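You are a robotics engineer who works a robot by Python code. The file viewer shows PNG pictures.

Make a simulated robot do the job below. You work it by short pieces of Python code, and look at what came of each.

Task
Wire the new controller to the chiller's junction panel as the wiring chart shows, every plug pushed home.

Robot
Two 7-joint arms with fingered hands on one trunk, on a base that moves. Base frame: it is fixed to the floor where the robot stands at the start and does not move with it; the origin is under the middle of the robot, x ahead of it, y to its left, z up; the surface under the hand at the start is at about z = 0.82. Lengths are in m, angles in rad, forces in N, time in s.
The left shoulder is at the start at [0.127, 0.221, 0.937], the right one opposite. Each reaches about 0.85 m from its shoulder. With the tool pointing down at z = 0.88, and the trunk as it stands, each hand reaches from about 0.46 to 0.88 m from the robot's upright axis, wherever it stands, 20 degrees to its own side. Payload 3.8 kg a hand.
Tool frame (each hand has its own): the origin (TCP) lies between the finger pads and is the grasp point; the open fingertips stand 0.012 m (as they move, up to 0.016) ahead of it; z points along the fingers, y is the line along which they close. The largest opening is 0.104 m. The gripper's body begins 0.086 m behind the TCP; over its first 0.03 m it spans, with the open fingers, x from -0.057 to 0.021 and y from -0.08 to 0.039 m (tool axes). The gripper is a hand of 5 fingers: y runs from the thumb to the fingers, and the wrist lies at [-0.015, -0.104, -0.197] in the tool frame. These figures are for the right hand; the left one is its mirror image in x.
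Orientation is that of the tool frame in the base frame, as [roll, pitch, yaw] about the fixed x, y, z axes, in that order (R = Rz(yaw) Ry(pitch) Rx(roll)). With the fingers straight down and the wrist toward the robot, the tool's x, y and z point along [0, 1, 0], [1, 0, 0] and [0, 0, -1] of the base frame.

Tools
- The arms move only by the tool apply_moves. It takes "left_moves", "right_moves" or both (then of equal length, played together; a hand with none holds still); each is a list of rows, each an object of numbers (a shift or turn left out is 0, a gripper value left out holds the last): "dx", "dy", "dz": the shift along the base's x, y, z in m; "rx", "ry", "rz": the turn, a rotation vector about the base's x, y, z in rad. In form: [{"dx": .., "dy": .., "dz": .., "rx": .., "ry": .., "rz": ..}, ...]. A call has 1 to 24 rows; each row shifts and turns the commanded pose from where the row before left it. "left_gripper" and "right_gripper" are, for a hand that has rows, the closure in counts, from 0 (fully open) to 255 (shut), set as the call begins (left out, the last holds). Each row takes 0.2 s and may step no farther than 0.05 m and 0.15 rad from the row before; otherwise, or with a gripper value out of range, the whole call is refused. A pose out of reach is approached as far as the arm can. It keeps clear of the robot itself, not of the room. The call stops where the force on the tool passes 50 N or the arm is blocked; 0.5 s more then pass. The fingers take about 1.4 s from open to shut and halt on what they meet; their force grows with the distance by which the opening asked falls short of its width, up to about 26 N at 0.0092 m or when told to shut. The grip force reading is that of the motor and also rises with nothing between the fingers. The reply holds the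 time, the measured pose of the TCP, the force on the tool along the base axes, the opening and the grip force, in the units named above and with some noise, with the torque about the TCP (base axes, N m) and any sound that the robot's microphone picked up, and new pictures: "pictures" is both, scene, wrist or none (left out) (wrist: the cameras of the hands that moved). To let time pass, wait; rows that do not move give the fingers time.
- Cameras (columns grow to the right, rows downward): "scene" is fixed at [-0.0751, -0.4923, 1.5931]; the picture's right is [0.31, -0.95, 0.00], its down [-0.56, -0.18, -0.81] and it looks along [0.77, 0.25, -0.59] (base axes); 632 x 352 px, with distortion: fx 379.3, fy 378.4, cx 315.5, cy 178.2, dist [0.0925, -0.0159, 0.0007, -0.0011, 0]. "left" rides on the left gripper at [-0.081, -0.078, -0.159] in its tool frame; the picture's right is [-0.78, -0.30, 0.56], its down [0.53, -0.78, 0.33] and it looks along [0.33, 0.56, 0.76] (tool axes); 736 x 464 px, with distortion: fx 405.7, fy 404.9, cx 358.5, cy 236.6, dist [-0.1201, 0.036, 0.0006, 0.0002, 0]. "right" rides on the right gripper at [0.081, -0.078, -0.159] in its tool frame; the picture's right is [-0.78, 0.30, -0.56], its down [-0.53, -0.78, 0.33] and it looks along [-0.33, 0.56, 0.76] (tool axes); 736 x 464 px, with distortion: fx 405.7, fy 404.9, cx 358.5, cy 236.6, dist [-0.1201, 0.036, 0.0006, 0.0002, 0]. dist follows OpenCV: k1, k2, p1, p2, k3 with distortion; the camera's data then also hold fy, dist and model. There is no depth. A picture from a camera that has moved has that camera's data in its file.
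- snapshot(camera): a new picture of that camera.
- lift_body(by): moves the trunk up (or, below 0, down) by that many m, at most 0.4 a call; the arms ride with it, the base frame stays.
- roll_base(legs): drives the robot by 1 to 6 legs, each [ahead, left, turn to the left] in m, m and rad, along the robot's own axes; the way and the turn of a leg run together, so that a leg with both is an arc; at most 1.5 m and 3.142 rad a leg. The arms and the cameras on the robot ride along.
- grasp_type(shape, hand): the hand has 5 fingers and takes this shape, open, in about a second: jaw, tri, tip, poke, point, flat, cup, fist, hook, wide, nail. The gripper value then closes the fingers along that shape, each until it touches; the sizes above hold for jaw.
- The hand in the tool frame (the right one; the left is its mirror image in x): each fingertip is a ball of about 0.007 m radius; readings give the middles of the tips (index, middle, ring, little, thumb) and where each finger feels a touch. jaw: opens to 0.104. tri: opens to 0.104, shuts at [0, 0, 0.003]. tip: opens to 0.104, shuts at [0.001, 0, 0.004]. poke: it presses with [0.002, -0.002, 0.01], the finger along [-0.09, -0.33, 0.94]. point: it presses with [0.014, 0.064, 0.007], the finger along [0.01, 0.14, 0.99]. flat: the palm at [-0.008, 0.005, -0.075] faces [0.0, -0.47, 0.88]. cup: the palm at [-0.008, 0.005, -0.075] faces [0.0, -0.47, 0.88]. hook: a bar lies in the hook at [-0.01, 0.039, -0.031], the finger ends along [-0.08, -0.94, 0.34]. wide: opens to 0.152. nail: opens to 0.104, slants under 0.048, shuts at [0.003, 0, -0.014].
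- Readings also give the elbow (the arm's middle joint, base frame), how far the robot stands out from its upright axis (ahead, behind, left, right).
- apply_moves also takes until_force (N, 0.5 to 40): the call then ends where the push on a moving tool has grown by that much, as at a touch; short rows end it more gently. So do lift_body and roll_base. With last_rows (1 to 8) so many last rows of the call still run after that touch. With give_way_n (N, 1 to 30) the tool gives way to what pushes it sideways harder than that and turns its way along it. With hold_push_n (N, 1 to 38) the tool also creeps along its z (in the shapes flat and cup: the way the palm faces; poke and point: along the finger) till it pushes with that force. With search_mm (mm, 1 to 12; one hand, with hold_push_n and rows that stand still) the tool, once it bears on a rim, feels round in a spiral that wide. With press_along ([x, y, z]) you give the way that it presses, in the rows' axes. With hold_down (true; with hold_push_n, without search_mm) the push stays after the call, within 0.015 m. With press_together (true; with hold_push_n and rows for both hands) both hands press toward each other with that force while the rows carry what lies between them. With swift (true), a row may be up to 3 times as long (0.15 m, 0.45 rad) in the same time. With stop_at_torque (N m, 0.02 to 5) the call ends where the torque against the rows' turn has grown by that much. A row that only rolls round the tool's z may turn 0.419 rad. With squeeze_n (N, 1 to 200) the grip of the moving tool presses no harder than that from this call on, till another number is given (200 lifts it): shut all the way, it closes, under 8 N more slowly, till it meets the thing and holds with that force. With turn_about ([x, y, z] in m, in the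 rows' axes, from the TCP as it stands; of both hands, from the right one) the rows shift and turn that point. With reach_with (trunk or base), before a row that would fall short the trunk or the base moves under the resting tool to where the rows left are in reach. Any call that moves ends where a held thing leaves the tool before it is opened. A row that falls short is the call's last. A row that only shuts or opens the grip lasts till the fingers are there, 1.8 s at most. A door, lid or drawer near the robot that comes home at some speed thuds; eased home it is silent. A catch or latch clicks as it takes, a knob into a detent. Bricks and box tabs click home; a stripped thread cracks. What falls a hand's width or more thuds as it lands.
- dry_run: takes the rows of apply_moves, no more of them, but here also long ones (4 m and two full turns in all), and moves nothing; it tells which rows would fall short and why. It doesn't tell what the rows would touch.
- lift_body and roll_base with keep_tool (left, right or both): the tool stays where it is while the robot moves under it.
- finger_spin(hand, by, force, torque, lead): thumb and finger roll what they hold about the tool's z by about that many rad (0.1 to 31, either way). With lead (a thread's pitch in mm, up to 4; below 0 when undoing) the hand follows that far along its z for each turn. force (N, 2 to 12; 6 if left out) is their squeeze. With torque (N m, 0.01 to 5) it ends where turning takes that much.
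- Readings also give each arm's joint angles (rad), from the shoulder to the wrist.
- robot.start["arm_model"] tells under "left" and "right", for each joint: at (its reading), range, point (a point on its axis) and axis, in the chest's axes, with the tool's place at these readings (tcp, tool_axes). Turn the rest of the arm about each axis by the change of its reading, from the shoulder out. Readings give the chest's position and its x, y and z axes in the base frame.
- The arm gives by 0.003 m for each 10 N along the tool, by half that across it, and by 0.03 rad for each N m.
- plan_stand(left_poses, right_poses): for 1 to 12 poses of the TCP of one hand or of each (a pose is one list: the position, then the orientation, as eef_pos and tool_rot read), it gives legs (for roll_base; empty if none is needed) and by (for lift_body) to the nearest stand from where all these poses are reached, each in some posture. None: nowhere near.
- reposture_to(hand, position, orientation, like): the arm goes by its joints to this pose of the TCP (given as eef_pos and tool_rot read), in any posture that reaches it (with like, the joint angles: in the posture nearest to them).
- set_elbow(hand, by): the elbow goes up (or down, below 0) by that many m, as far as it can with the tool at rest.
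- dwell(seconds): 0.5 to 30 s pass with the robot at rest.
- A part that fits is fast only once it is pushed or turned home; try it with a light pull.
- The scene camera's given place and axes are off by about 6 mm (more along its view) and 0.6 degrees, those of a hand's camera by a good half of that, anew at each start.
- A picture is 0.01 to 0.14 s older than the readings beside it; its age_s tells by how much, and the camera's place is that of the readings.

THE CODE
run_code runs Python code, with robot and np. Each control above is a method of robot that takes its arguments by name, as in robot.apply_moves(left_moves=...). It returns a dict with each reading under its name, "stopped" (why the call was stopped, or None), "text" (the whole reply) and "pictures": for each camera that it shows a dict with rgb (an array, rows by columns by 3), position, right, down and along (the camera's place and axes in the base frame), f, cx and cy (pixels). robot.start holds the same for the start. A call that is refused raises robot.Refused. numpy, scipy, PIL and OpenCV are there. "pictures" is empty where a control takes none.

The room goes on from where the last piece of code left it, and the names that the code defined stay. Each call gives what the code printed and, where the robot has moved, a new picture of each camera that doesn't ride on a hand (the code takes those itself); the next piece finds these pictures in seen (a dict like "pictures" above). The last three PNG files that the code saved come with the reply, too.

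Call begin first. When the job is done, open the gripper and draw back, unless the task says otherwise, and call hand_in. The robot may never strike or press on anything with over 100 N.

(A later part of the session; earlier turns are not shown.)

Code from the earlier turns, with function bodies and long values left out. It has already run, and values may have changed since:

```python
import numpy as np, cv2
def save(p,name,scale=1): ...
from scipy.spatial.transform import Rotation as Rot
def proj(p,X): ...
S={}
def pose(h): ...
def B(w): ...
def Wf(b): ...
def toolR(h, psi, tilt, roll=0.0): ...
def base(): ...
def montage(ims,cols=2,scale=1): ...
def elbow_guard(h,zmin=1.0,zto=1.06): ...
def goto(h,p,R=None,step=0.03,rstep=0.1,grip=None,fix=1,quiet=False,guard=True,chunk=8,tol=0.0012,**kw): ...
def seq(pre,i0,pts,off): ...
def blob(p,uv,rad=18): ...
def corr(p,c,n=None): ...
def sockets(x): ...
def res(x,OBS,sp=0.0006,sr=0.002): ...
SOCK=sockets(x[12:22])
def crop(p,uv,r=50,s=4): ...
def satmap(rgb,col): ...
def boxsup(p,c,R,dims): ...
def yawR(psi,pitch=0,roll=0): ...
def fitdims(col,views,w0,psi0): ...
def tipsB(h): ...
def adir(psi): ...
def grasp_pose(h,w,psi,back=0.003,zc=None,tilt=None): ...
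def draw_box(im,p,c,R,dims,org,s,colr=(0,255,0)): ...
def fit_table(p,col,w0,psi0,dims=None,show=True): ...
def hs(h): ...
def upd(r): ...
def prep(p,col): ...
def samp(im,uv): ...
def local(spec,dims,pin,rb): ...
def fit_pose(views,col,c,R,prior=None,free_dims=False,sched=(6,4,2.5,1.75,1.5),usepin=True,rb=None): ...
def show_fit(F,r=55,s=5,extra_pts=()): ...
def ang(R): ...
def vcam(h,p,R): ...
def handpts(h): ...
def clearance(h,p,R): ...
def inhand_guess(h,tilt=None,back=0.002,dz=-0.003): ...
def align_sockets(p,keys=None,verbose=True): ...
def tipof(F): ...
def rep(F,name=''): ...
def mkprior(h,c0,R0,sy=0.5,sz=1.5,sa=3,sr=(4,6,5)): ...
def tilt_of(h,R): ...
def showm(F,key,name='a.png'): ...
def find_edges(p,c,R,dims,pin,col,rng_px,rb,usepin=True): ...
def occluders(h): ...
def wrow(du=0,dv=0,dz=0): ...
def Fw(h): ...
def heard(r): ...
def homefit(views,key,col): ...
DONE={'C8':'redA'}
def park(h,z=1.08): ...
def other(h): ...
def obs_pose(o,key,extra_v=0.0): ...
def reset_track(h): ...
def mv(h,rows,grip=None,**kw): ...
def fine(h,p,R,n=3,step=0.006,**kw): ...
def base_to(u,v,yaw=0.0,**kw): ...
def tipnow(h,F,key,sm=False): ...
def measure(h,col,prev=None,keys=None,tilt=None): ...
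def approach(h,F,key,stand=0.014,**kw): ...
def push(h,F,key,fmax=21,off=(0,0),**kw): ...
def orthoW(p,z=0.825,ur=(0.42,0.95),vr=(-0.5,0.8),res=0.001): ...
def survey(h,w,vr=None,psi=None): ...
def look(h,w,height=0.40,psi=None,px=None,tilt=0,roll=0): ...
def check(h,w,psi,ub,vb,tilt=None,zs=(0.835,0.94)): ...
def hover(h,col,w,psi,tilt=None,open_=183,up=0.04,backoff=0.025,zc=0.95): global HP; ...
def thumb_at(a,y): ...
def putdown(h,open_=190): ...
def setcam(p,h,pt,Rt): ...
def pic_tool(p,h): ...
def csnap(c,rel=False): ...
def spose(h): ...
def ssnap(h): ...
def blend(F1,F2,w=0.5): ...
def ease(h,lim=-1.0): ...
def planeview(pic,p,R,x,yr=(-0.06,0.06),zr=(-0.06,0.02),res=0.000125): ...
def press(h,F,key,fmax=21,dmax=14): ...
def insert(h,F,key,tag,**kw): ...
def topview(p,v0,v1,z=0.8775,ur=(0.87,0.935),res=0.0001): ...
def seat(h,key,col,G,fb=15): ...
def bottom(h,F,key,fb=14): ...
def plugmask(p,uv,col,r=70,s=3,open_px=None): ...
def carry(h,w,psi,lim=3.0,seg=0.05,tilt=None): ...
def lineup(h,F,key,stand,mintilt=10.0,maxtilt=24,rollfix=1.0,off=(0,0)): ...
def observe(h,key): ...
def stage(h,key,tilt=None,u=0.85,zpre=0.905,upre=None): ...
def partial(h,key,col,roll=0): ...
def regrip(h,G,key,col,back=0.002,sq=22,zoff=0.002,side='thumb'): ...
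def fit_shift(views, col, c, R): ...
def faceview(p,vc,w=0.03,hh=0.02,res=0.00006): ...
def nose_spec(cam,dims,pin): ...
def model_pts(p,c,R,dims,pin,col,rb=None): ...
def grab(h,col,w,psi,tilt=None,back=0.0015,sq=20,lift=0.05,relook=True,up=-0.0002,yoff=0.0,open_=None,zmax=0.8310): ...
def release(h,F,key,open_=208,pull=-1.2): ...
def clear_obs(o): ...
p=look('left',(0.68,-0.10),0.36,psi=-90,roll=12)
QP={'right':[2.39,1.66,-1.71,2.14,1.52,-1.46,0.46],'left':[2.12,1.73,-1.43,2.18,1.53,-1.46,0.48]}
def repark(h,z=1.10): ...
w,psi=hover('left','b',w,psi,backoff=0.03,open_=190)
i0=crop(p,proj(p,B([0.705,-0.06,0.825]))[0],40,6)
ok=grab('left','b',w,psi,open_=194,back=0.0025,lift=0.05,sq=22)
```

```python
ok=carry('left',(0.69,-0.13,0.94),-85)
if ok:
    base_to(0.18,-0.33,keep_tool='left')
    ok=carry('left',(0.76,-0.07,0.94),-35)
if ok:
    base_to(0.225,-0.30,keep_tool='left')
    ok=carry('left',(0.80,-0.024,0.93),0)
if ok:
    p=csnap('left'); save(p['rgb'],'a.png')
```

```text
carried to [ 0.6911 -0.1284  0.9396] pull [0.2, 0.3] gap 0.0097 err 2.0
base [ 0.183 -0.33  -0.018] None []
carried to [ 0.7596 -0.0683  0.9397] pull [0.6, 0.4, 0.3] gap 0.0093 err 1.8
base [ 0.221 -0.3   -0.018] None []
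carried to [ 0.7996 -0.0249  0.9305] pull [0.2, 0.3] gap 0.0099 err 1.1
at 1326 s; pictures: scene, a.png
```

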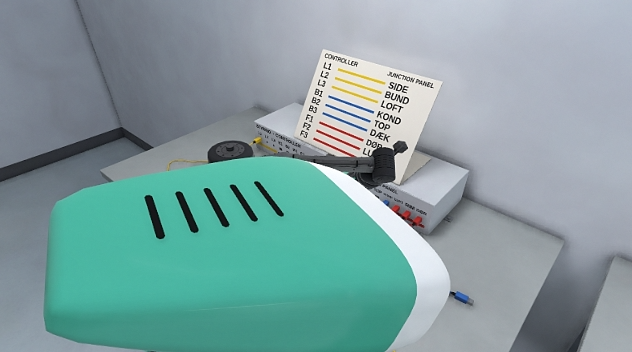

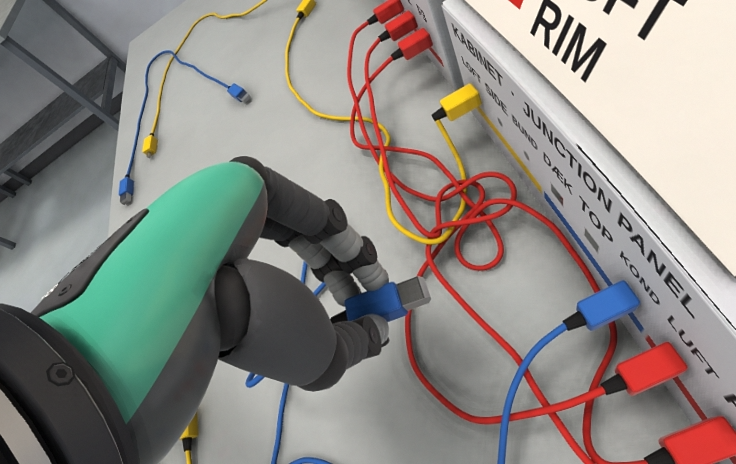

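```python
stage('left','J4')
F=measure('left','b'); showm(F,'J4')
b=F['views'][1]
save(montage([F['views'][0]['rgb'],crop(b,proj(b,SOCK['J3']+B([-0.03,0,0]))[0],77,3)]),'b.png')
```

```text
gap 0.0093 Fg 22.3 tips [-0.0086  0.0106  0.0038] [-0.0005 -0.0127  0.0031] touch [[-0.0094, 0.0068, 0.0039], [0.0104, 0.0079, 0.0033], None, None, [0.0002, -0.0079, 0.0025]] F [ 0.4  0.8 -0.1] tcp [ 0.8488 -0.0245  0.8773]
  q [ 1.63  0.65 -1.61  1.35  0.92 -1.77  2.34] elbow [0.5347 0.0664 1.1087]
align ['J1', 'J2', 'J3', 'J4'] before [ 0.43 -0.04] shift [0.21 0.08 0.19] [-0.  -0.3 -0.3] rms 0.29
 c [ 0.8522 -0.0257  0.8717] rpy [-0.4  2.8 -0.6] tip [ 0.8795 -0.026   0.8704] n 92 82 med 0.37 sd [0.11 0.16 0.33 1.36 1.01 0.67]
  in tool [-1.9 -0.9  6.5] tilt 11.0 nres 6
at 1335 s; pictures: scene, a.png, b.png
```

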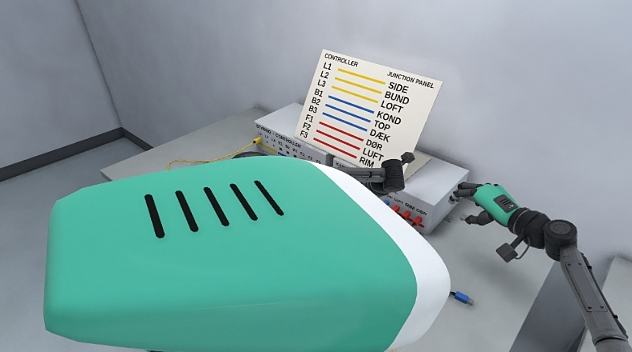

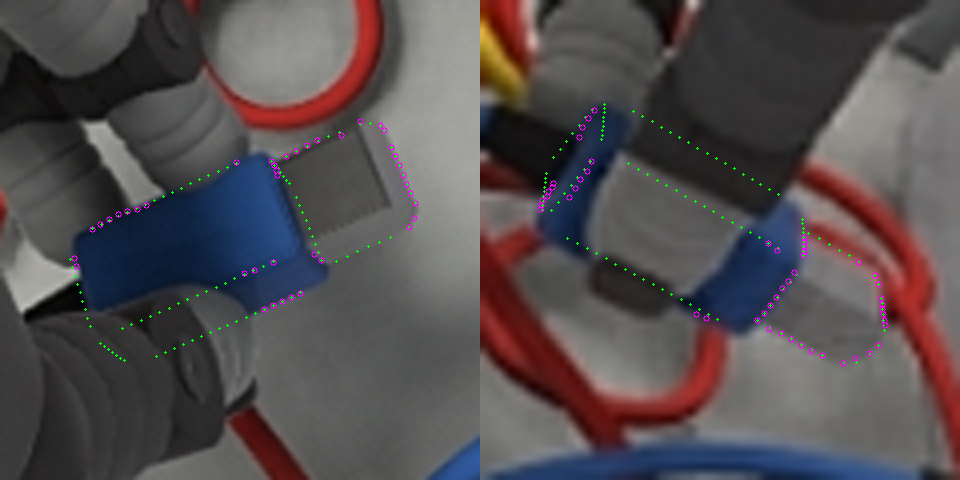

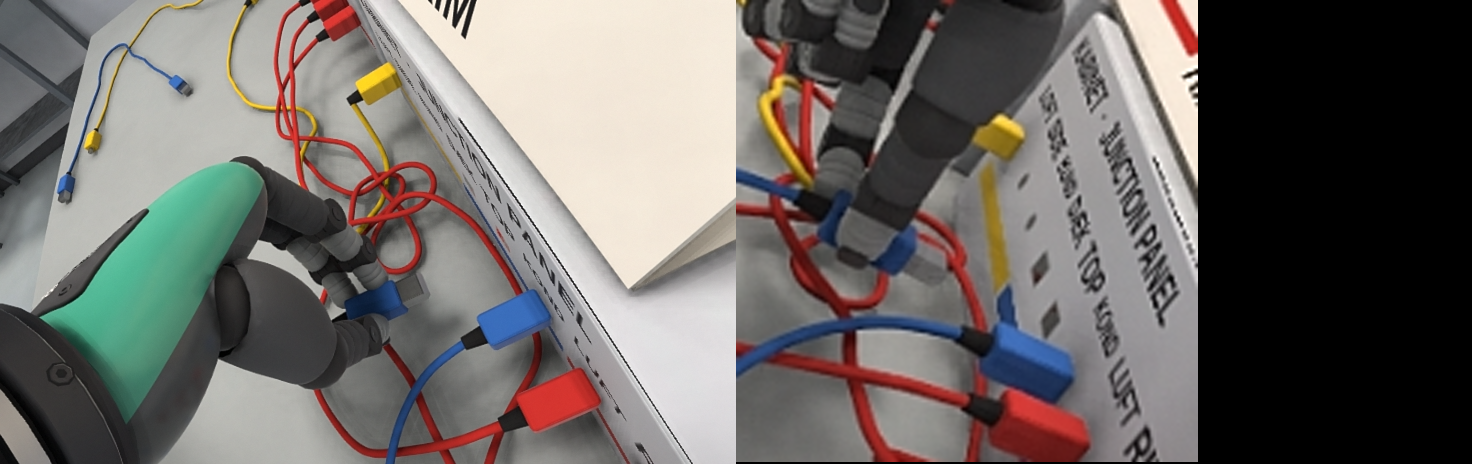

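```python
F,st=insert('left',F,'J4','bluB')
```

```text
align ['J2', 'J3', 'J4'] before [0.45 0.  ] shift [0.23 0.04 0.17] [-0.  -0.3 -0.3] rms 0.33
 c [ 0.8767 -0.023   0.8714] rpy [ 0.5 -0.3 -0.1] tip [ 0.904  -0.0231  0.8715] n 86 75 med 0.54 sd [0.12 0.15 0.31 1.31 1.07 0.66]
  in tool [-1.9 -1.1  6. ] tilt 13.8 nres 11
  tip-socket mm [-17.3   0.5   0.9]
  tip change in tool [ 0.  -0.2 -0.7]
  cmd 1 [-1.6 -0.3 -0.7] [-0.2  0.5 -0. ]  
  cmd 3 [ 1.7 -1.2 -0.8] [-0.6  1.1 -0.3]  
  cmd 5 [ 3.3 -0.5  0.4] [-2.3  1.2 -0.4]  
  cmd 7 [ 4.3 -0.6  0.2] [-4.5  1.2 -0.4]  
  cmd 9 [7.6 0.6 0.2] [-3.1  0.8 -0.2]  
  cmd 11 [ 8.8 -2.3  0.4] [-6.2  1.8  0.5]  
  cmd 13 [ 8.5  0.8 -0. ] [-8.4  2.   0.4]  
  cmd 15 [11.1  0.5  1.3] [-9.9  1.9  0.3]  
  cmd 17 [13.2 -0.4 -0.9] [-10.4   1.7   1.4]  
  cmd 19 [14.6 -0.6 -0.2] [-10.7   1.3   0.8] snap 
  cmd 20 [15.  -0.8 -0.1] [-12.    0.5   0.7]  
home
  bottom [14.8  0.2  0.2] [-17.1   0.6   0.2] 2
  ease [-17.1, -10.8, -8.2, -5.1, -4.0, -2.4, -0.4] [-0.4 -1.3  0.7] [13.  -0.4 -0.4] 
gap 0.0186 Fg 0.1 tips [-0.0088  0.0169  0.0038] [ 0.0002 -0.0177  0.0032] touch None F [ 0.1 -0.1  0.1] tcp [ 0.9036 -0.0246  0.8769]
 
J4 c [ 0.9069 -0.0256  0.8714] rpy [ 0.3 -0.7  0.4] tip [ 0.9342 -0.0254  0.8717] n 149 130 med 0.55 sd [0.11 0.09 0.15 0.77 0.96 0.66]
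  offset from home mm [-0.56 -2.06  0.73]
at 1366 s; pictures: scene, a.png, b.png
```

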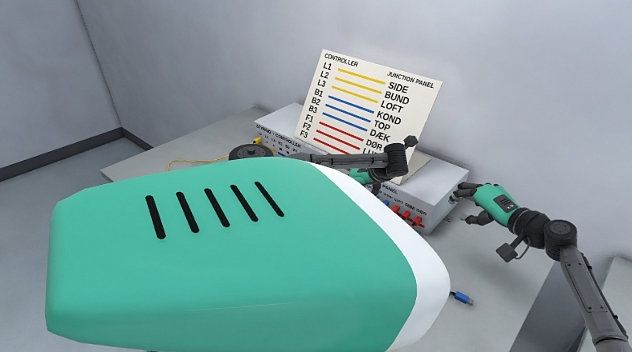

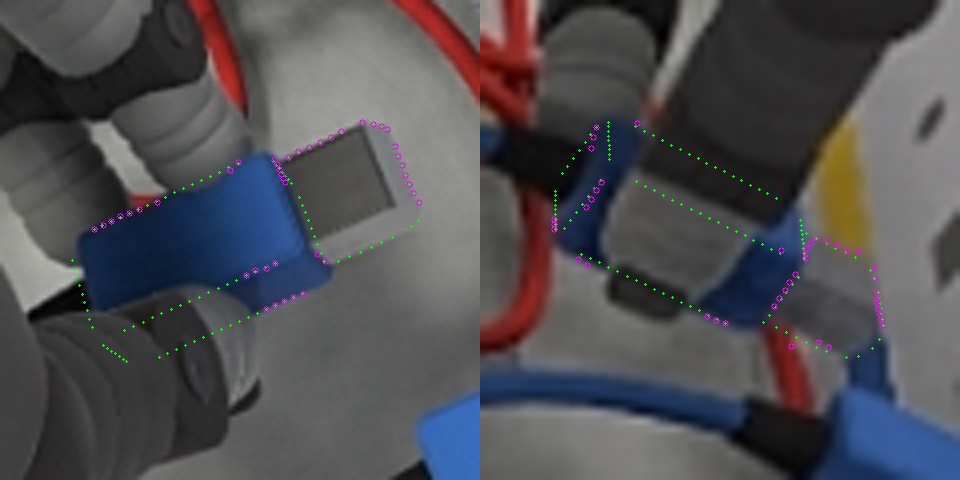

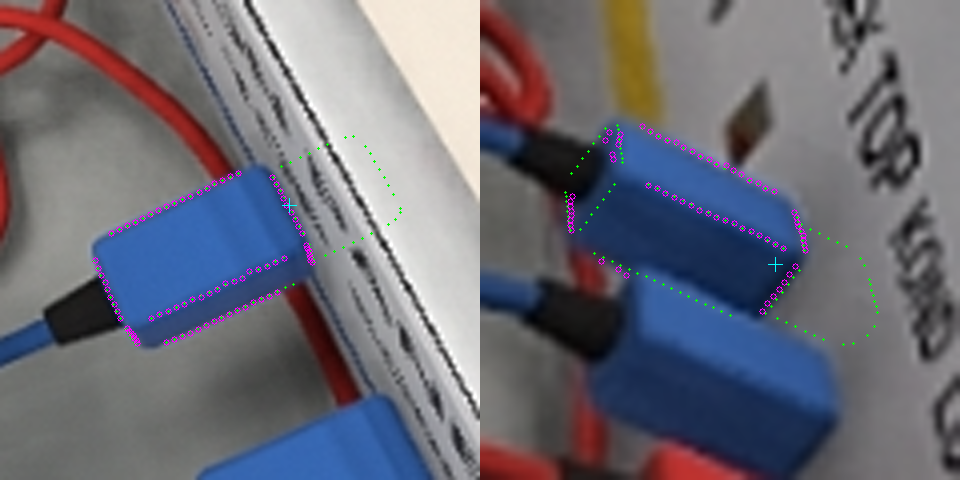

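```python
def clear_obs(o):
    s=1 if o=='left' else -1
    p,R=pose(o); goto(o,p+B([-0.10,s*0.05,0.07]),quiet=True,fix=0,step=0.04); repark(o)
clear_obs('right')
goto('left',B([0.80,-0.02,0.97]),quiet=True,fix=0); park('left')
base_to(0.17,0.05)
p=look('left',(0.68,0.38),0.34,psi=-80,roll=10)
save(orthoW(p,ur=(0.45,0.95),vr=(0.0,0.75),res=0.0008),'b.png')
w,psi,im=fit_table(p,'b',(0.704,0.377),-72)
w,psi=hover('left','b',w,psi,backoff=0.03,open_=190); print(np.round(S['left_joint angles'],2))
```

```text
right reparked [ 0.6609 -0.6611  1.1005] [ 2.03  1.56 -1.37  2.1   1.51 -1.44  0.53] None 
base [ 0.169  0.053 -0.022] None []
left at [0.5387 0.4427 1.0331] err mm [-12.9   3.6 -11.1] rot [-0.006 -0.028  0.03 ] F [-0.9, -0.1, 0.0] q [ 1.98  2.13 -1.43  2.51  1.36 -1.22  0.58] elb [0.11 0.54 1.11] []
plug b [0.7024 0.3791 0.8273] psi -64.4 rms 0.27
left at [0.688  0.4093 0.8748] err mm [ 0.3 -0.7 -2.2] rot [-0.002 -0.001 -0.003] F [0.0, -0.4, -0.1] q [ 1.67  1.51 -1.72  2.05  0.91 -0.96  1.32] elb [0.28 0.56 1.13] []
plug b [0.7005 0.3796 0.8273] psi -65.1 rms 0.51
[ 1.68  1.51 -1.72  2.06  0.91 -0.96  1.32]
at 1382 s; pictures: scene, b.png, a.png
```

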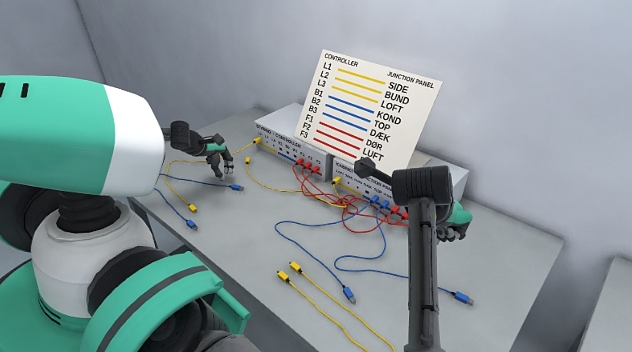

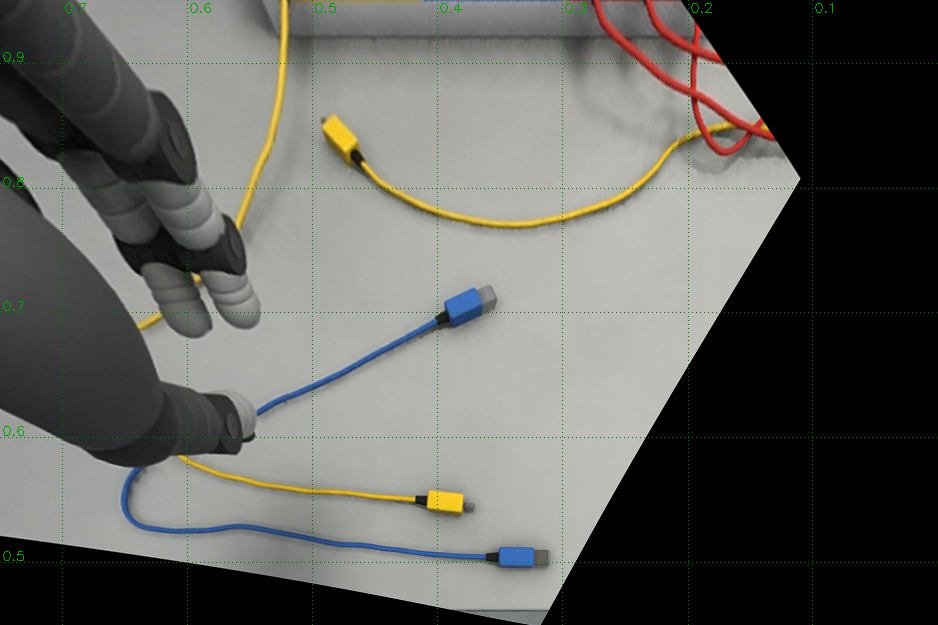

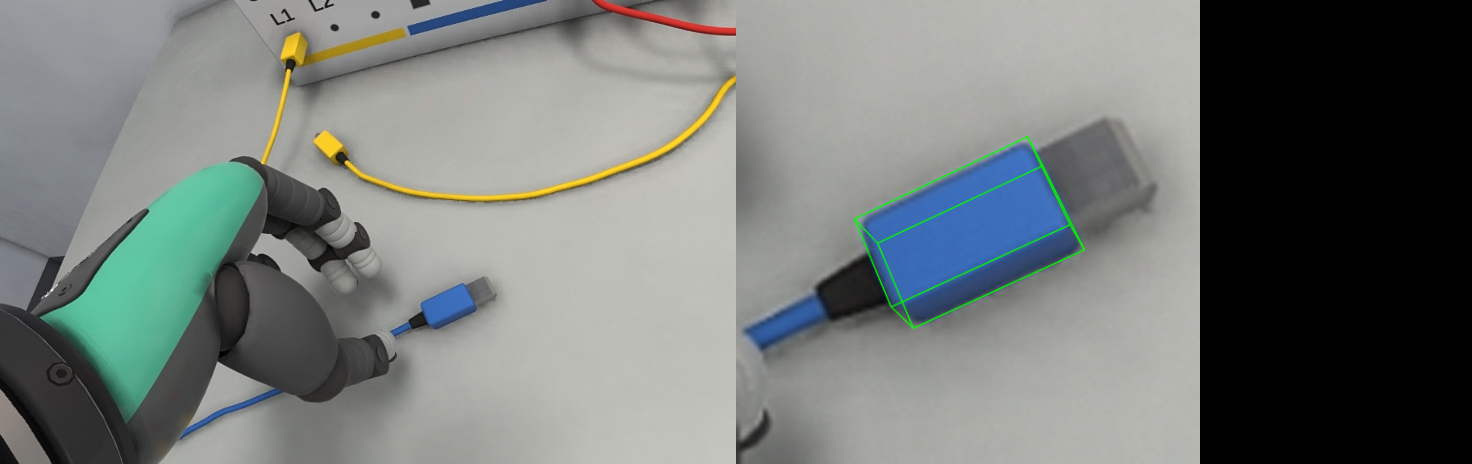

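```python
ok=grab('left','b',w,psi,open_=192,back=0.0025,lift=0.06,sq=22); print(ok)
if ok: ok=carry('left',(0.74,0.35,0.93),-35)
if ok:
    base_to(0.225,0.045,keep_tool='left')
    ok=carry('left',(0.80,0.32,0.925),0)
if ok:
    stage('left','C5')
    F=measure('left','b'); showm(F,'C5')
    save(montage([F['views'][0]['rgb'],F['views'][1]['rgb']]),'b.png')
```

```text
relook [-0.7 -1.  -0. ] psi -65.0 59 52
touchdown True tips z [0.8315 0.828  0.8303] [None, [0.0117, 0.018, 0.0122], None, None, None]
 
gap 0.0095 Fg 21.7 tips [-0.0082  0.01    0.0041] [ 0.     -0.0133  0.0017] touch [[-0.0079, 0.0065, 0.0043], [0.0093, 0.0074, 0.0031], None, None, [0.0002, -0.0077, 0.0025]] F [ 0.1 -0.4  0.2] tcp [0.699  0.381  0.8934]
True
carried to [0.7407 0.3514 0.9313] pull [0.3, 0.3] gap 0.0095 err 2.0
base [ 0.226  0.045 -0.022] None []
carried to [0.7989 0.32   0.9235] pull [0.3, 0.3] gap 0.0091 err 1.9
gap 0.0091 Fg 21.7 tips [-0.0082  0.01    0.0041] [ 0.0002 -0.0129  0.0033] touch [[-0.0088, 0.0057, 0.0035], [0.0089, 0.0066, 0.003], None, None, [0.0, -0.0081, 0.0027]] F [ 0.2 -0.6  0.8] tcp [0.8476 0.3189 0.8758]
  q [ 1.63  0.65 -1.61  1.39  0.92 -1.79  2.36] elbow [0.5384 0.4171 1.1085]
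align ['C1', 'C2', 'C3', 'C4', 'C5', 'J1'] before [ 0.17 -0.15] shift [ 0.69  1.72 -0.15] [-1.2  0.2 -0.3] rms 0.29
 c [0.8496 0.3169 0.8721] rpy [-1.   3.6 -1.3] tip [0.8768 0.3163 0.8704] n 100 82 med 0.53 sd [0.1  0.16 0.33 1.69 1.08 0.68]
  in tool [-0.7 -2.2  4.9] tilt 10.8 nres 6
at 1409 s; pictures: scene, a.png, b.png
```

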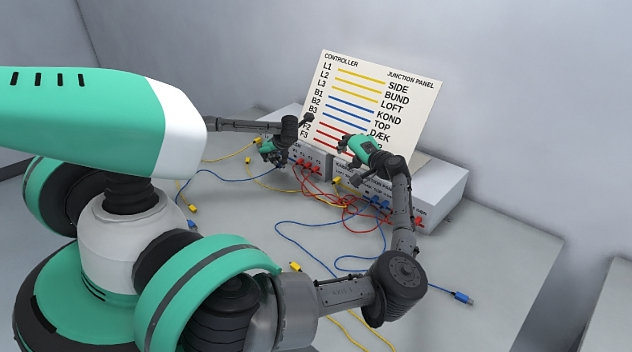

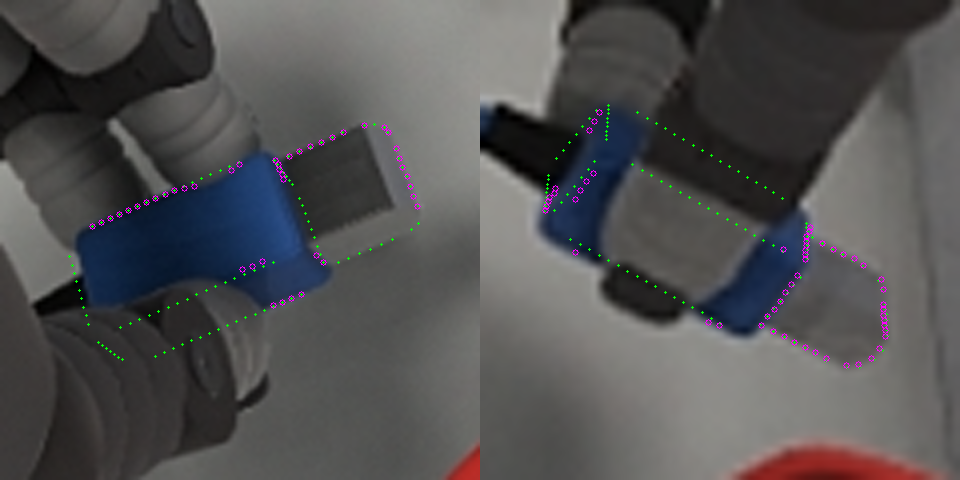

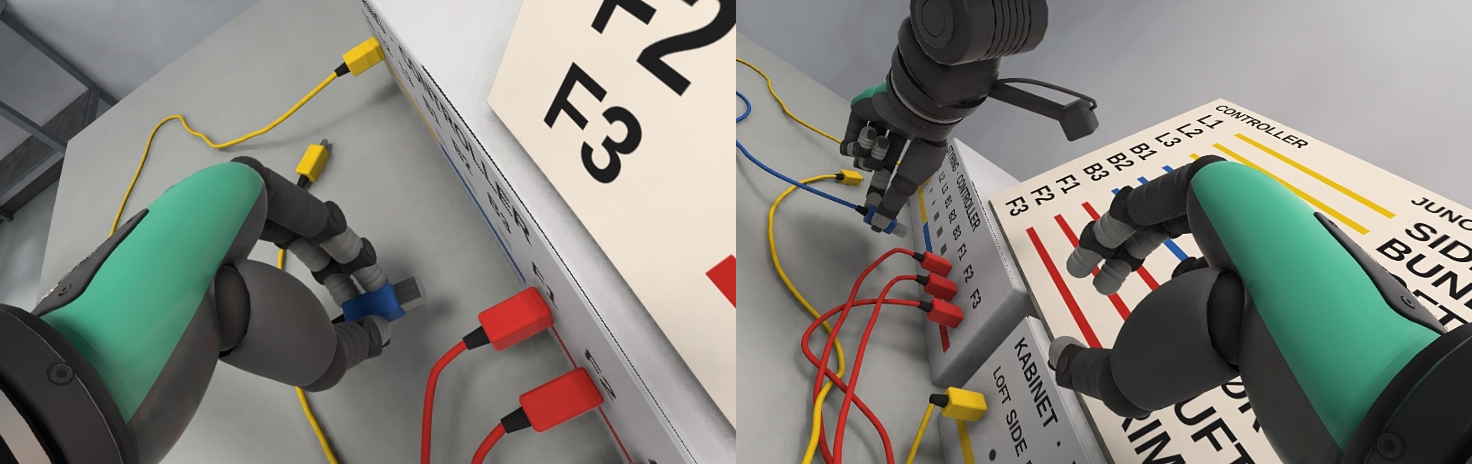

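```python
F,st=insert('left',F,'C5','bluA')
```

```text
align ['C3', 'C4', 'C5', 'J1'] before [ 0.17 -0.46] shift [ 0.68  1.65 -0.13] [-1.   0.2 -0.1] rms 0.36
 c [0.8767 0.3193 0.8717] rpy [-0.   0.6  0.8] tip [0.904  0.3197 0.8714] n 79 65 med 0.41 sd [0.15 0.15 0.31 1.44 1.   0.65]
  in tool [-0.7 -2.3  4.5] tilt 14.6 nres 11
  tip-socket mm [-17.   -0.6   0.6]
  tip change in tool [0.2 0.1 0.1]
  cmd 1 [ 0.8  0.  -1.3] [ 0.1 -0.  -0.4]  
  cmd 3 [ 2.1  1.  -2. ] [-0.5 -0.7 -0.1]  
  cmd 5 [3.9 0.5 0.2] [-2.6 -0.4 -0.7]  
  cmd 7 [ 4.8 -0.6  0.9] [-4.  -0.8 -0.2]  
  cmd 9 [ 7.8 -0.9  0. ] [-4.4 -1.   0. ]  
  cmd 11 [8.4 0.2 0.6] [-7.5 -1.4  0.6]  
  cmd 13 [10.4  0.9 -0.1] [-8.9 -1.1  0.4]  
  cmd 15 [10.6 -0.4  1. ] [-10.9   0.3   0.7]  
  cmd 17 [12.1  1.   0.3] [-12.9  -0.5   0.8]  
  cmd 19 [15.7 -1.1  1.3] [-11.3  -0.2   0.9] snap 
  cmd 20 [15.7 -1.   1.3] [-11.9  -0.6   1.6]  
home
  bottom [16.5 -0.4  1.4] [-16.5  -1.    1.7] 2
  ease [-16.5, -8.7, -4.8, -3.9, -0.6] [-0.6 -1.2  2.2] [16.   0.2  0.8] 
gap 0.021 Fg 0.1 tips [-0.0076  0.0155  0.0044] [ 0.0013 -0.0173  0.0016] touch [[-0.0137, 0.0162, 0.0065], None, None, None, None] F [-0.4 -0.2 -0.2] tcp [0.9061 0.3214 0.8758]
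 
C5 c [0.9069 0.3196 0.8712] rpy [ 0.8 -0.4 -1.3] tip [0.9342 0.3189 0.8714] n 149 129 med 0.43 sd [0.1  0.08 0.15 0.74 0.97 0.65]
  offset from home mm [-0.37 -0.69  0.34]
at 1438 s; pictures: scene, a.png, b.png
```

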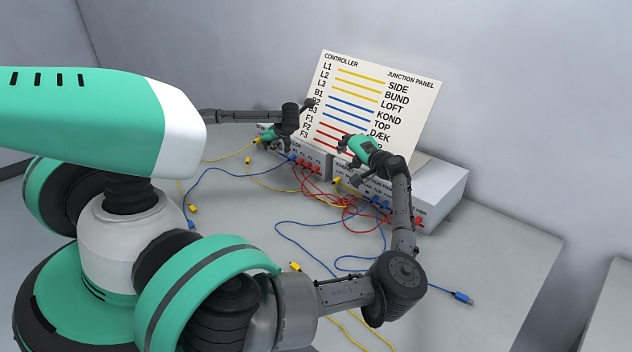

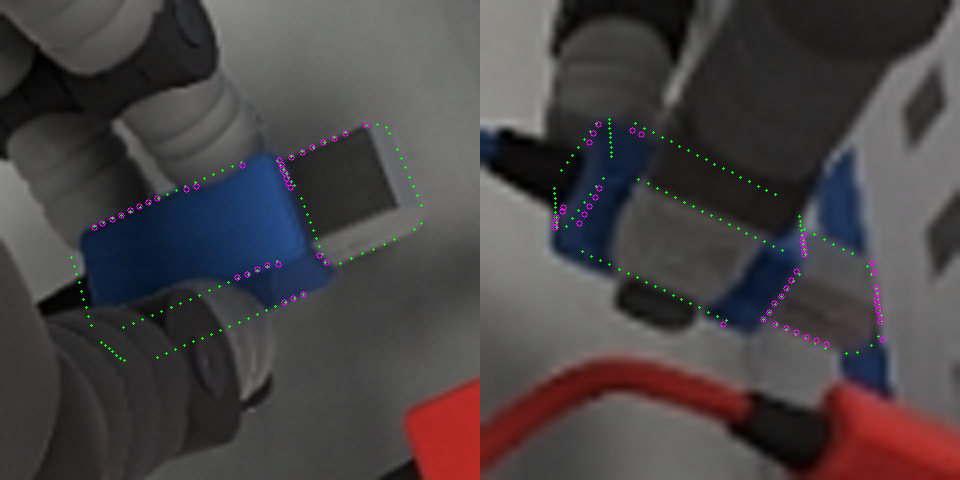

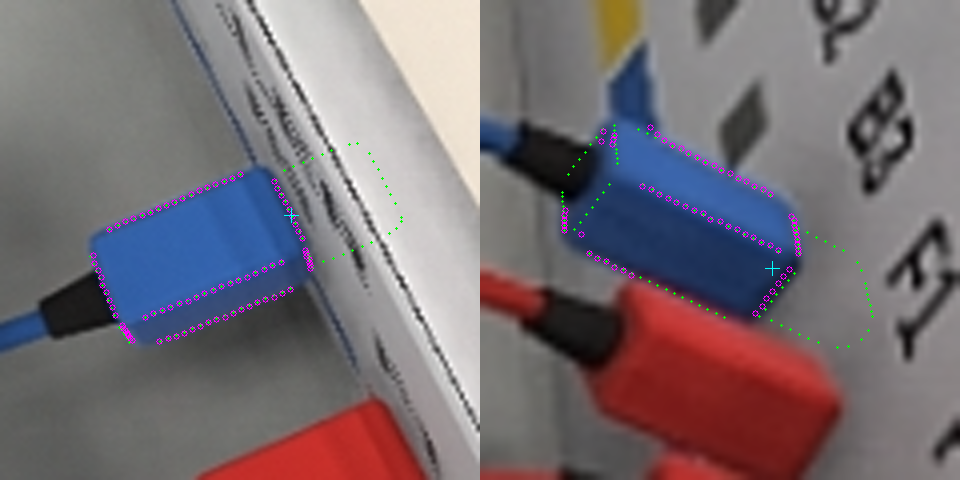

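```python
clear_obs('right')
goto('left',B([0.80,0.32,0.97]),quiet=True,fix=0); park('left')
base_to(0.05,0.05)
p=look('left',(0.58,0.38),0.34,psi=-90,roll=10)
save(orthoW(p,ur=(0.42,0.92),vr=(0.0,0.75),res=0.0008),'b.png')
w,psi,im=fit_table(p,'b',(0.504,0.337),-92)
w,psi=hover('left','b',w,psi,backoff=0.03,open_=190); print(np.round(S['left_joint angles'],2))
```

```text
right at [0.7796 0.0208 1.0601] err mm [-0.4  1.6  3.3] rot [0.001 0.001 0.001] F [0.5, -0.1, 0.3] q [ 1.44  0.91 -1.21  1.76  2.33 -0.54 -0.97] elb [ 0.47 -0.39  1.09] []
right reparked [ 0.6667 -0.3148  1.1002] [ 1.96  1.56 -1.3   2.1   1.51 -1.45  0.52] None 
left at [0.7976 0.3219 0.9719] err mm [ 2.4 -1.9 -1.9] rot [ 0.001  0.002 -0.001] F [0.2, 0.0, -0.5] q [ 1.8   0.82 -1.6   1.72  1.01 -1.97  2.46] elb [0.51 0.46 1.15] []
left at [0.6493 0.4238 1.0792] err mm [-3.2  1.2  0.8] rot [-0.001  0.008  0.003] F [-0.5, 0.1, 0.5] q [ 2.02  1.74 -1.35  2.19  1.52 -1.43  0.47] elb [0.27 0.56 1.13] []
base [ 0.051  0.055 -0.018] None []
plug b [0.5009 0.3346 0.8273] psi -103.7 rms 0.54
left at [0.5076 0.3687 0.9472] err mm [ 1.  -2.3  2.8] rot [ 0.001 -0.011  0.   ] F [0.6, -0.7, 0.8] q [ 1.89  1.69 -1.69  2.13  1.6  -0.95  0.29] elb [0.11 0.57 1.13] []
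left at [0.511  0.3671 0.8746] err mm [-2.4 -0.7 -2. ] rot [-0.007  0.008 -0.003] F [-0.4, 0.0, 0.2] q [ 1.74  1.66 -1.79  2.11  1.45 -0.73  0.32] elb [0.12 0.56 1.12] []
plug b [0.5021 0.336  0.8273] psi -104.2 rms 0.53
[ 1.74  1.66 -1.79  2.11  1.45 -0.73  0.32]
at 1453 s; pictures: scene, b.png, a.png
```

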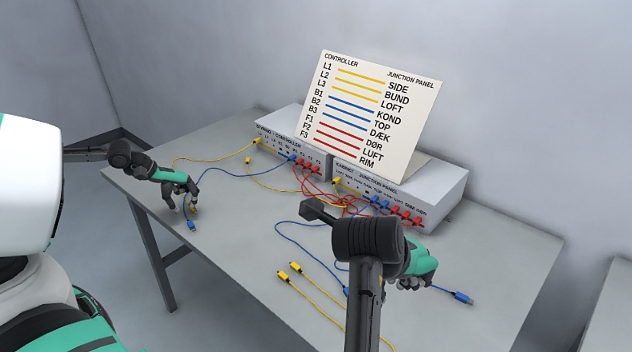

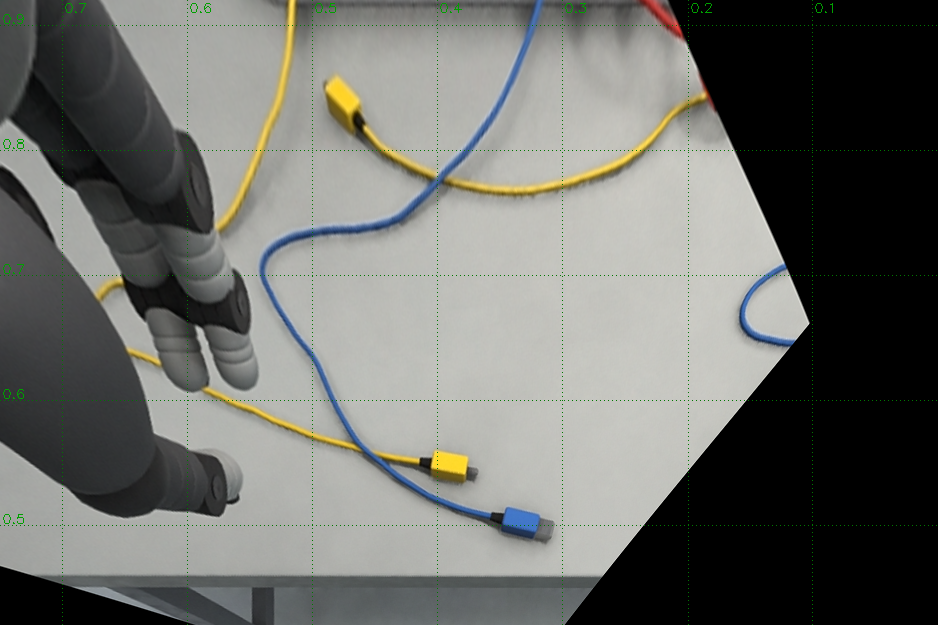

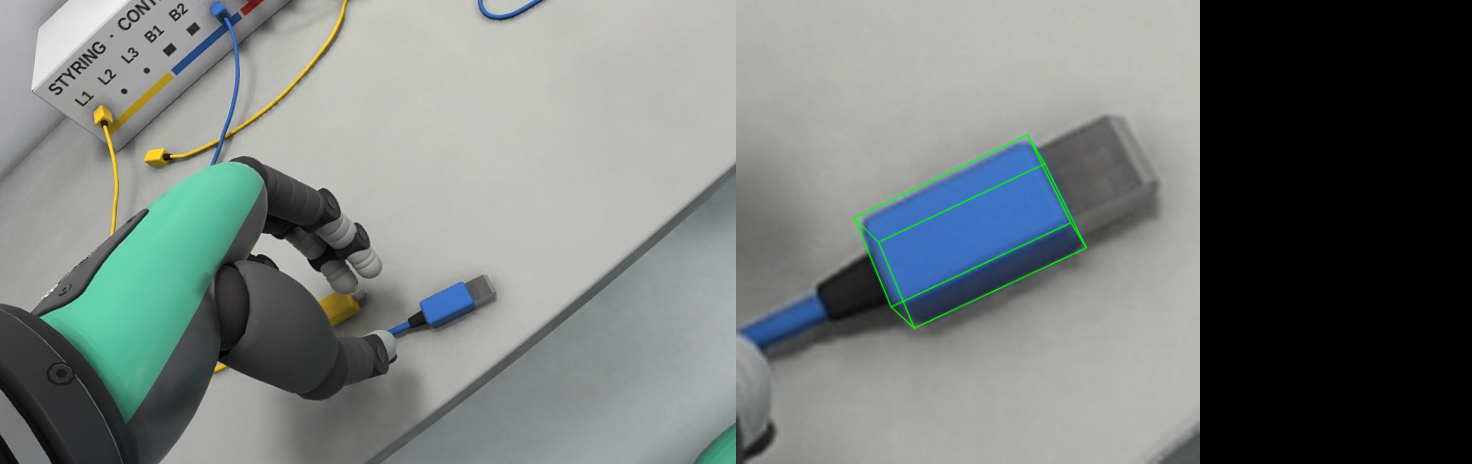

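```python
ok=grab('left','b',w,psi,open_=194,back=0.0025,lift=0.06,sq=22); print(ok)
if ok: ok=carry('left',(0.56,0.335,0.99),-95)
if ok:
    base_to(0.12,-0.03,keep_tool='left')
    ok=carry('left',(0.64,0.20,0.98),-70)
if ok:
    base_to(0.18,-0.14,keep_tool='left')
    ok=carry('left',(0.72,0.08,0.96),-35)
if ok:
    base_to(0.225,-0.26,keep_tool='left')
    ok=carry('left',(0.80,0.0125,0.935),0)
p=csnap('left'); save(p['rgb'],'b.png')
```

```text
relook [-1.5  0.1  0. ] psi -104.1 58 48
touchdown True tips z [0.831  0.8273 0.8297] [None, [0.0125, 0.0171, 0.0121], None, None, None]
 
gap 0.0119 Fg 22.4 tips [-0.0092  0.011   0.0039] [-0.0003 -0.0121  0.0021] touch [[-0.0087, 0.0066, 0.004], [0.0099, 0.0079, 0.0038], None, None, [-0.0002, -0.0083, 0.0018]] F [-0.2  0.3  0.1] tcp [0.5006 0.3392 0.8944]
True
carried to [0.5611 0.3354 0.9908] pull [0.4, 0.4, 0.2] gap 0.011 err 1.4
base [ 0.118 -0.036 -0.015] None []
carried to [0.6391 0.2011 0.9812] pull [0.3, 0.1, 0.2, 0.5] gap 0.0094 err 1.8
base [ 0.178 -0.136 -0.025] None []
carried to [0.7205 0.0799 0.9618] pull [0.3, 0.2, 0.4] gap 0.0096 err 1.9
base [ 0.225 -0.258 -0.022] None []
carried to [0.7991 0.0138 0.9346] pull [0.2, 0.3, 0.1] gap 0.0098 err 1.7
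at 1490 s; pictures: scene, a.png, b.png
```

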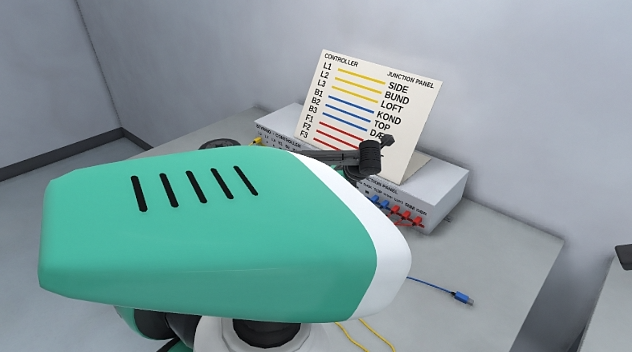

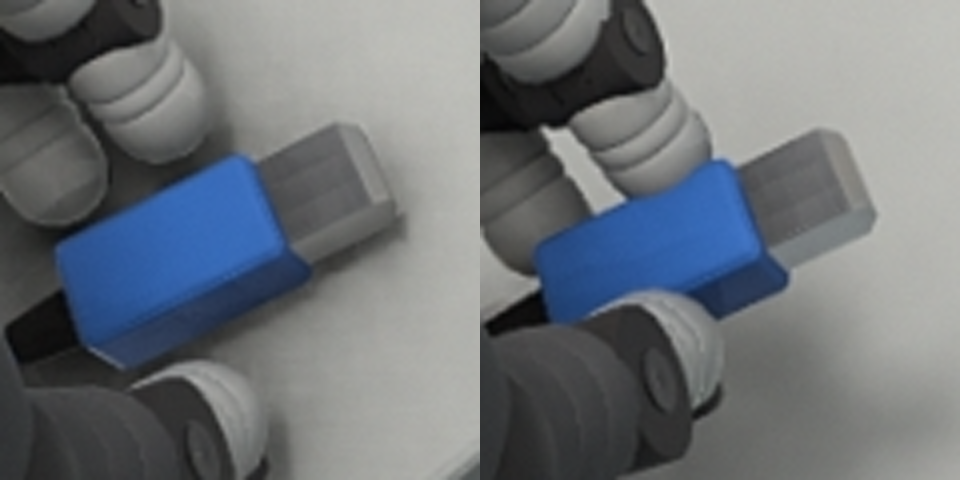

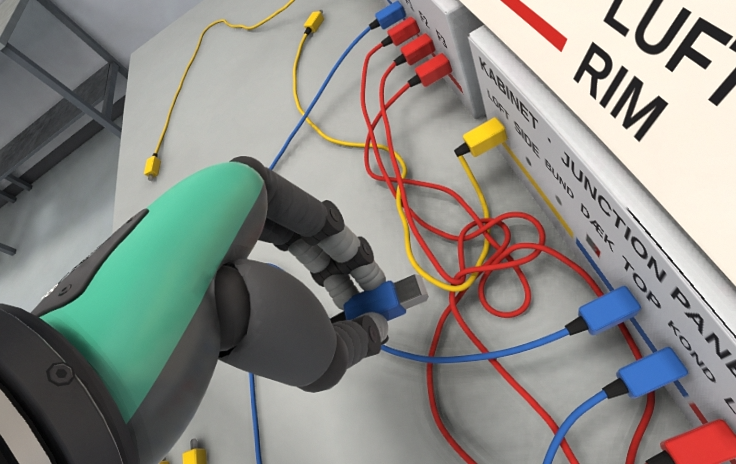

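```python
stage('left','J3')
F=measure('left','b'); showm(F,'J3')
b=F['views'][1]
save(montage([F['views'][0]['rgb'],crop(b,proj(b,SOCK['J3']+B([-0.03,0,0]))[0],77,3)]),'b.png')
```

```text
gap 0.0097 Fg 22.0 tips [-0.0078  0.0123  0.0042] [ 0.     -0.0125  0.0015] touch [[-0.0078, 0.0074, 0.0031], [0.0093, 0.0083, 0.0039], None, None, [0.0003, -0.0075, 0.0023]] F [ 0.4 -0.1 -0.8] tcp [0.8502 0.0141 0.8778]
  q [ 1.6   0.66 -1.54  1.38  0.88 -1.82  2.33] elbow [0.54   0.1101 1.0961]
align ['J1', 'J2', 'J3'] before [ 0.49 -0.37] shift [0.13 0.17 0.34] [ 0.3 -0.4 -0.2] rms 0.3
 c [0.8531 0.0132 0.8711] rpy [-2.6 -1.2 -4.5] tip [0.8803 0.0111 0.8717] n 77 55 med 0.69 sd [0.16 0.15 0.27 1.71 1.31 0.93]
  in tool [-1.1 -0.3  6.6] tilt 10.9 nres 6
at 1499 s; pictures: scene, a.png, b.png
```

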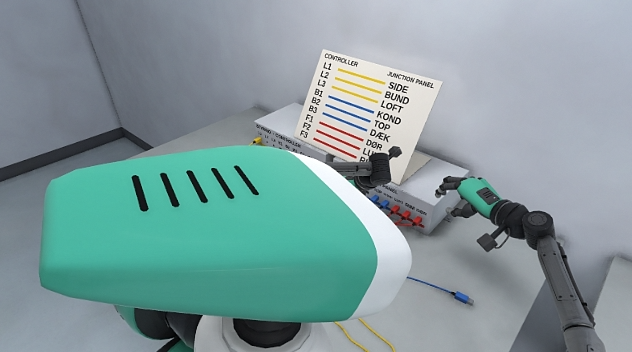

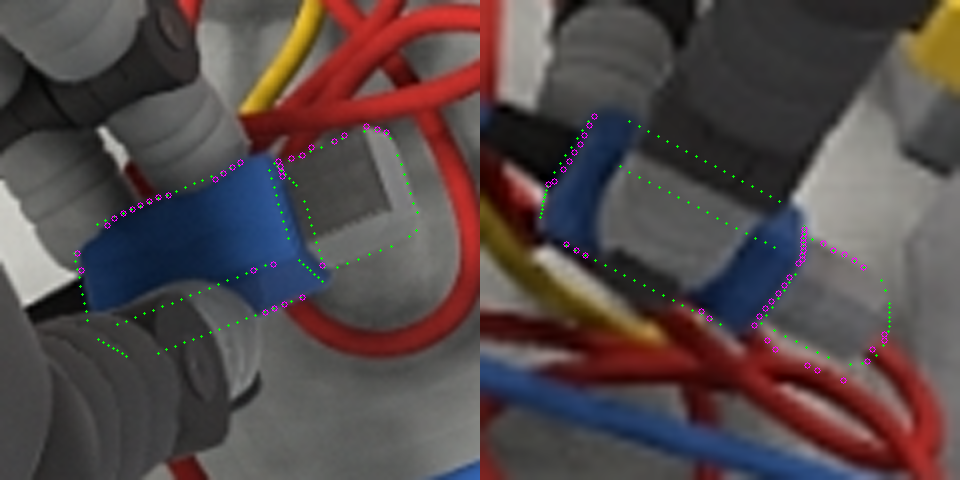

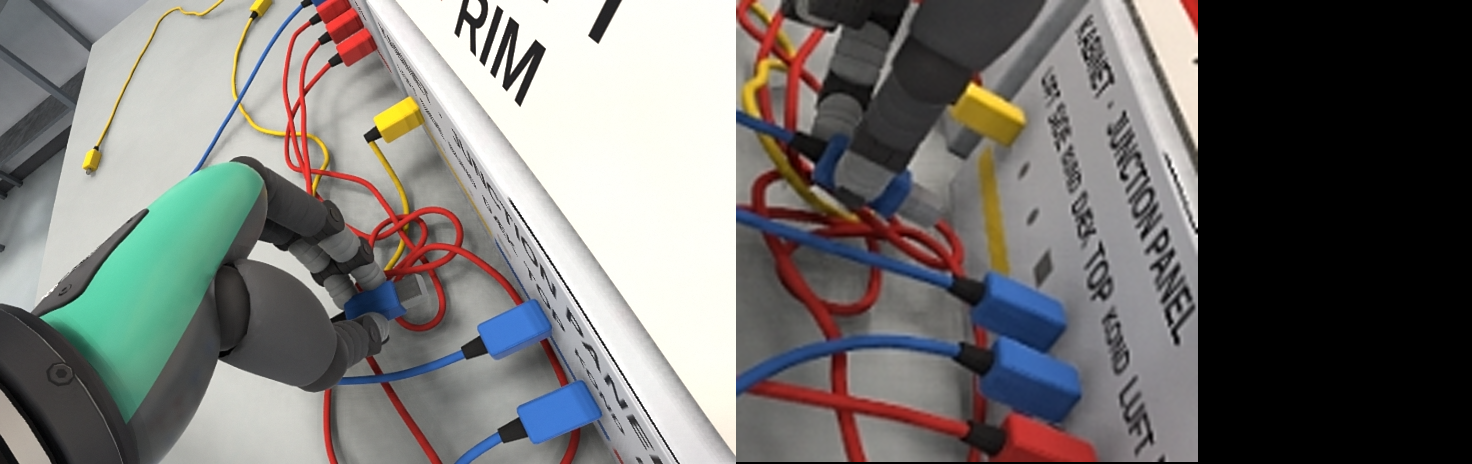

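```python
F2=approach('left',F,'J3',stand=0.016)
print(((F2['ct']+F2['Rt'][:,0]*0.027-F['ct']-F['Rt'][:,0]*0.027)*1e3).round(1))
```

```text
align ['J2', 'J3'] before [0.59 0.01] shift [ 0.27 -0.01  0.18] [ 0.1 -0.3 -0.4] rms 0.18
 c [0.8771 0.0108 0.8709] rpy [-1.1  1.2  0.8] tip [0.9044 0.0112 0.8703] n 73 57 med 0.57 sd [0.16 0.19 0.28 2.06 0.85 0.8 ]
  in tool [-1.2 -0.9  5.8] tilt 9.9 nres 11
  tip-socket mm [-16.8  -1.2  -0.3]
[ 0.  -0.2 -0.1]
at 1503 s; pictures: scene, a.png
```

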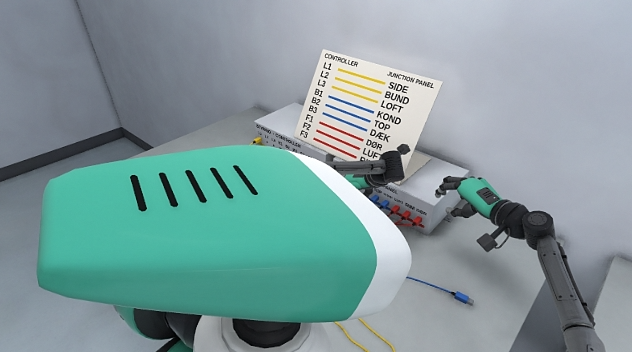

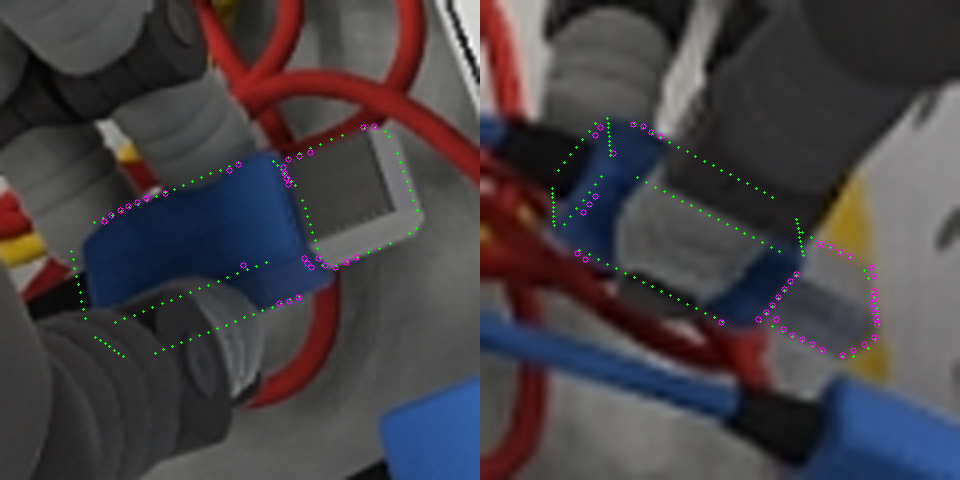

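```python
Fb=blend(F,F2,0.6)
st=push('left',Fb,'J3'); print(st)
if st=='home':
    release('left',Fb,'J3'); DONE['J3']='bluA'
```

```text
cmd 1 [ 0.7 -0.9  0.8] [-0.   0.2 -0.1]  
  cmd 3 [ 2.7 -0.9 -0.6] [-1.7 -0.4  0.1]  
  cmd 5 [ 4.5 -1.2 -1.2] [-3.1  0.2 -0.2]  
  cmd 7 [ 5.7 -0.  -0.1] [-3.1  1.1 -0.1]  
  cmd 9 [ 6.1 -0.   1.2] [-6.4  1.7 -0. ]  
  cmd 11 [7.7 1.  0.6] [-8.9  1.7  0.1]  
  cmd 13 [11.3 -0.2  0.7] [-9.2  0.7  0.1]  
  cmd 15 [10.7  0.2  0.9] [-10.2  -0.1   0.9]  
  cmd 17 [13.3 -0.7  0.6] [-9.4 -0.2  1.3] snap 
  cmd 18 [14.9 -0.9 -0.2] [-9.1 -0.3  1.2]  
home
  bottom [16.3 -1.6  1.1] [-15.    0.6   0.1] 3
  ease [-15.0, -10.3, -8.5, -4.8, -2.2, -0.3] [-0.3 -0.9  1. ] [14.4 -1.1 -0.1] 
gap 0.0203 Fg 0.0 tips [-0.0107  0.0153  0.0029] [-0.0001 -0.0173  0.0039] touch [[-0.0168, 0.0151, 0.0054], None, None, None, None] F [-1.1  0.  -0.2] tcp [0.9055 0.0117 0.8765]
 
J3 c [0.9072 0.011  0.8712] rpy [ 1.3 -0.8 -0.2] tip [0.9345 0.0109 0.8716] n 141 135 med 0.43 sd [0.09 0.09 0.15 0.76 0.93 0.63]
  offset from home mm [-0.26 -1.43  0.53]
at 1529 s; pictures: scene, b.png
```

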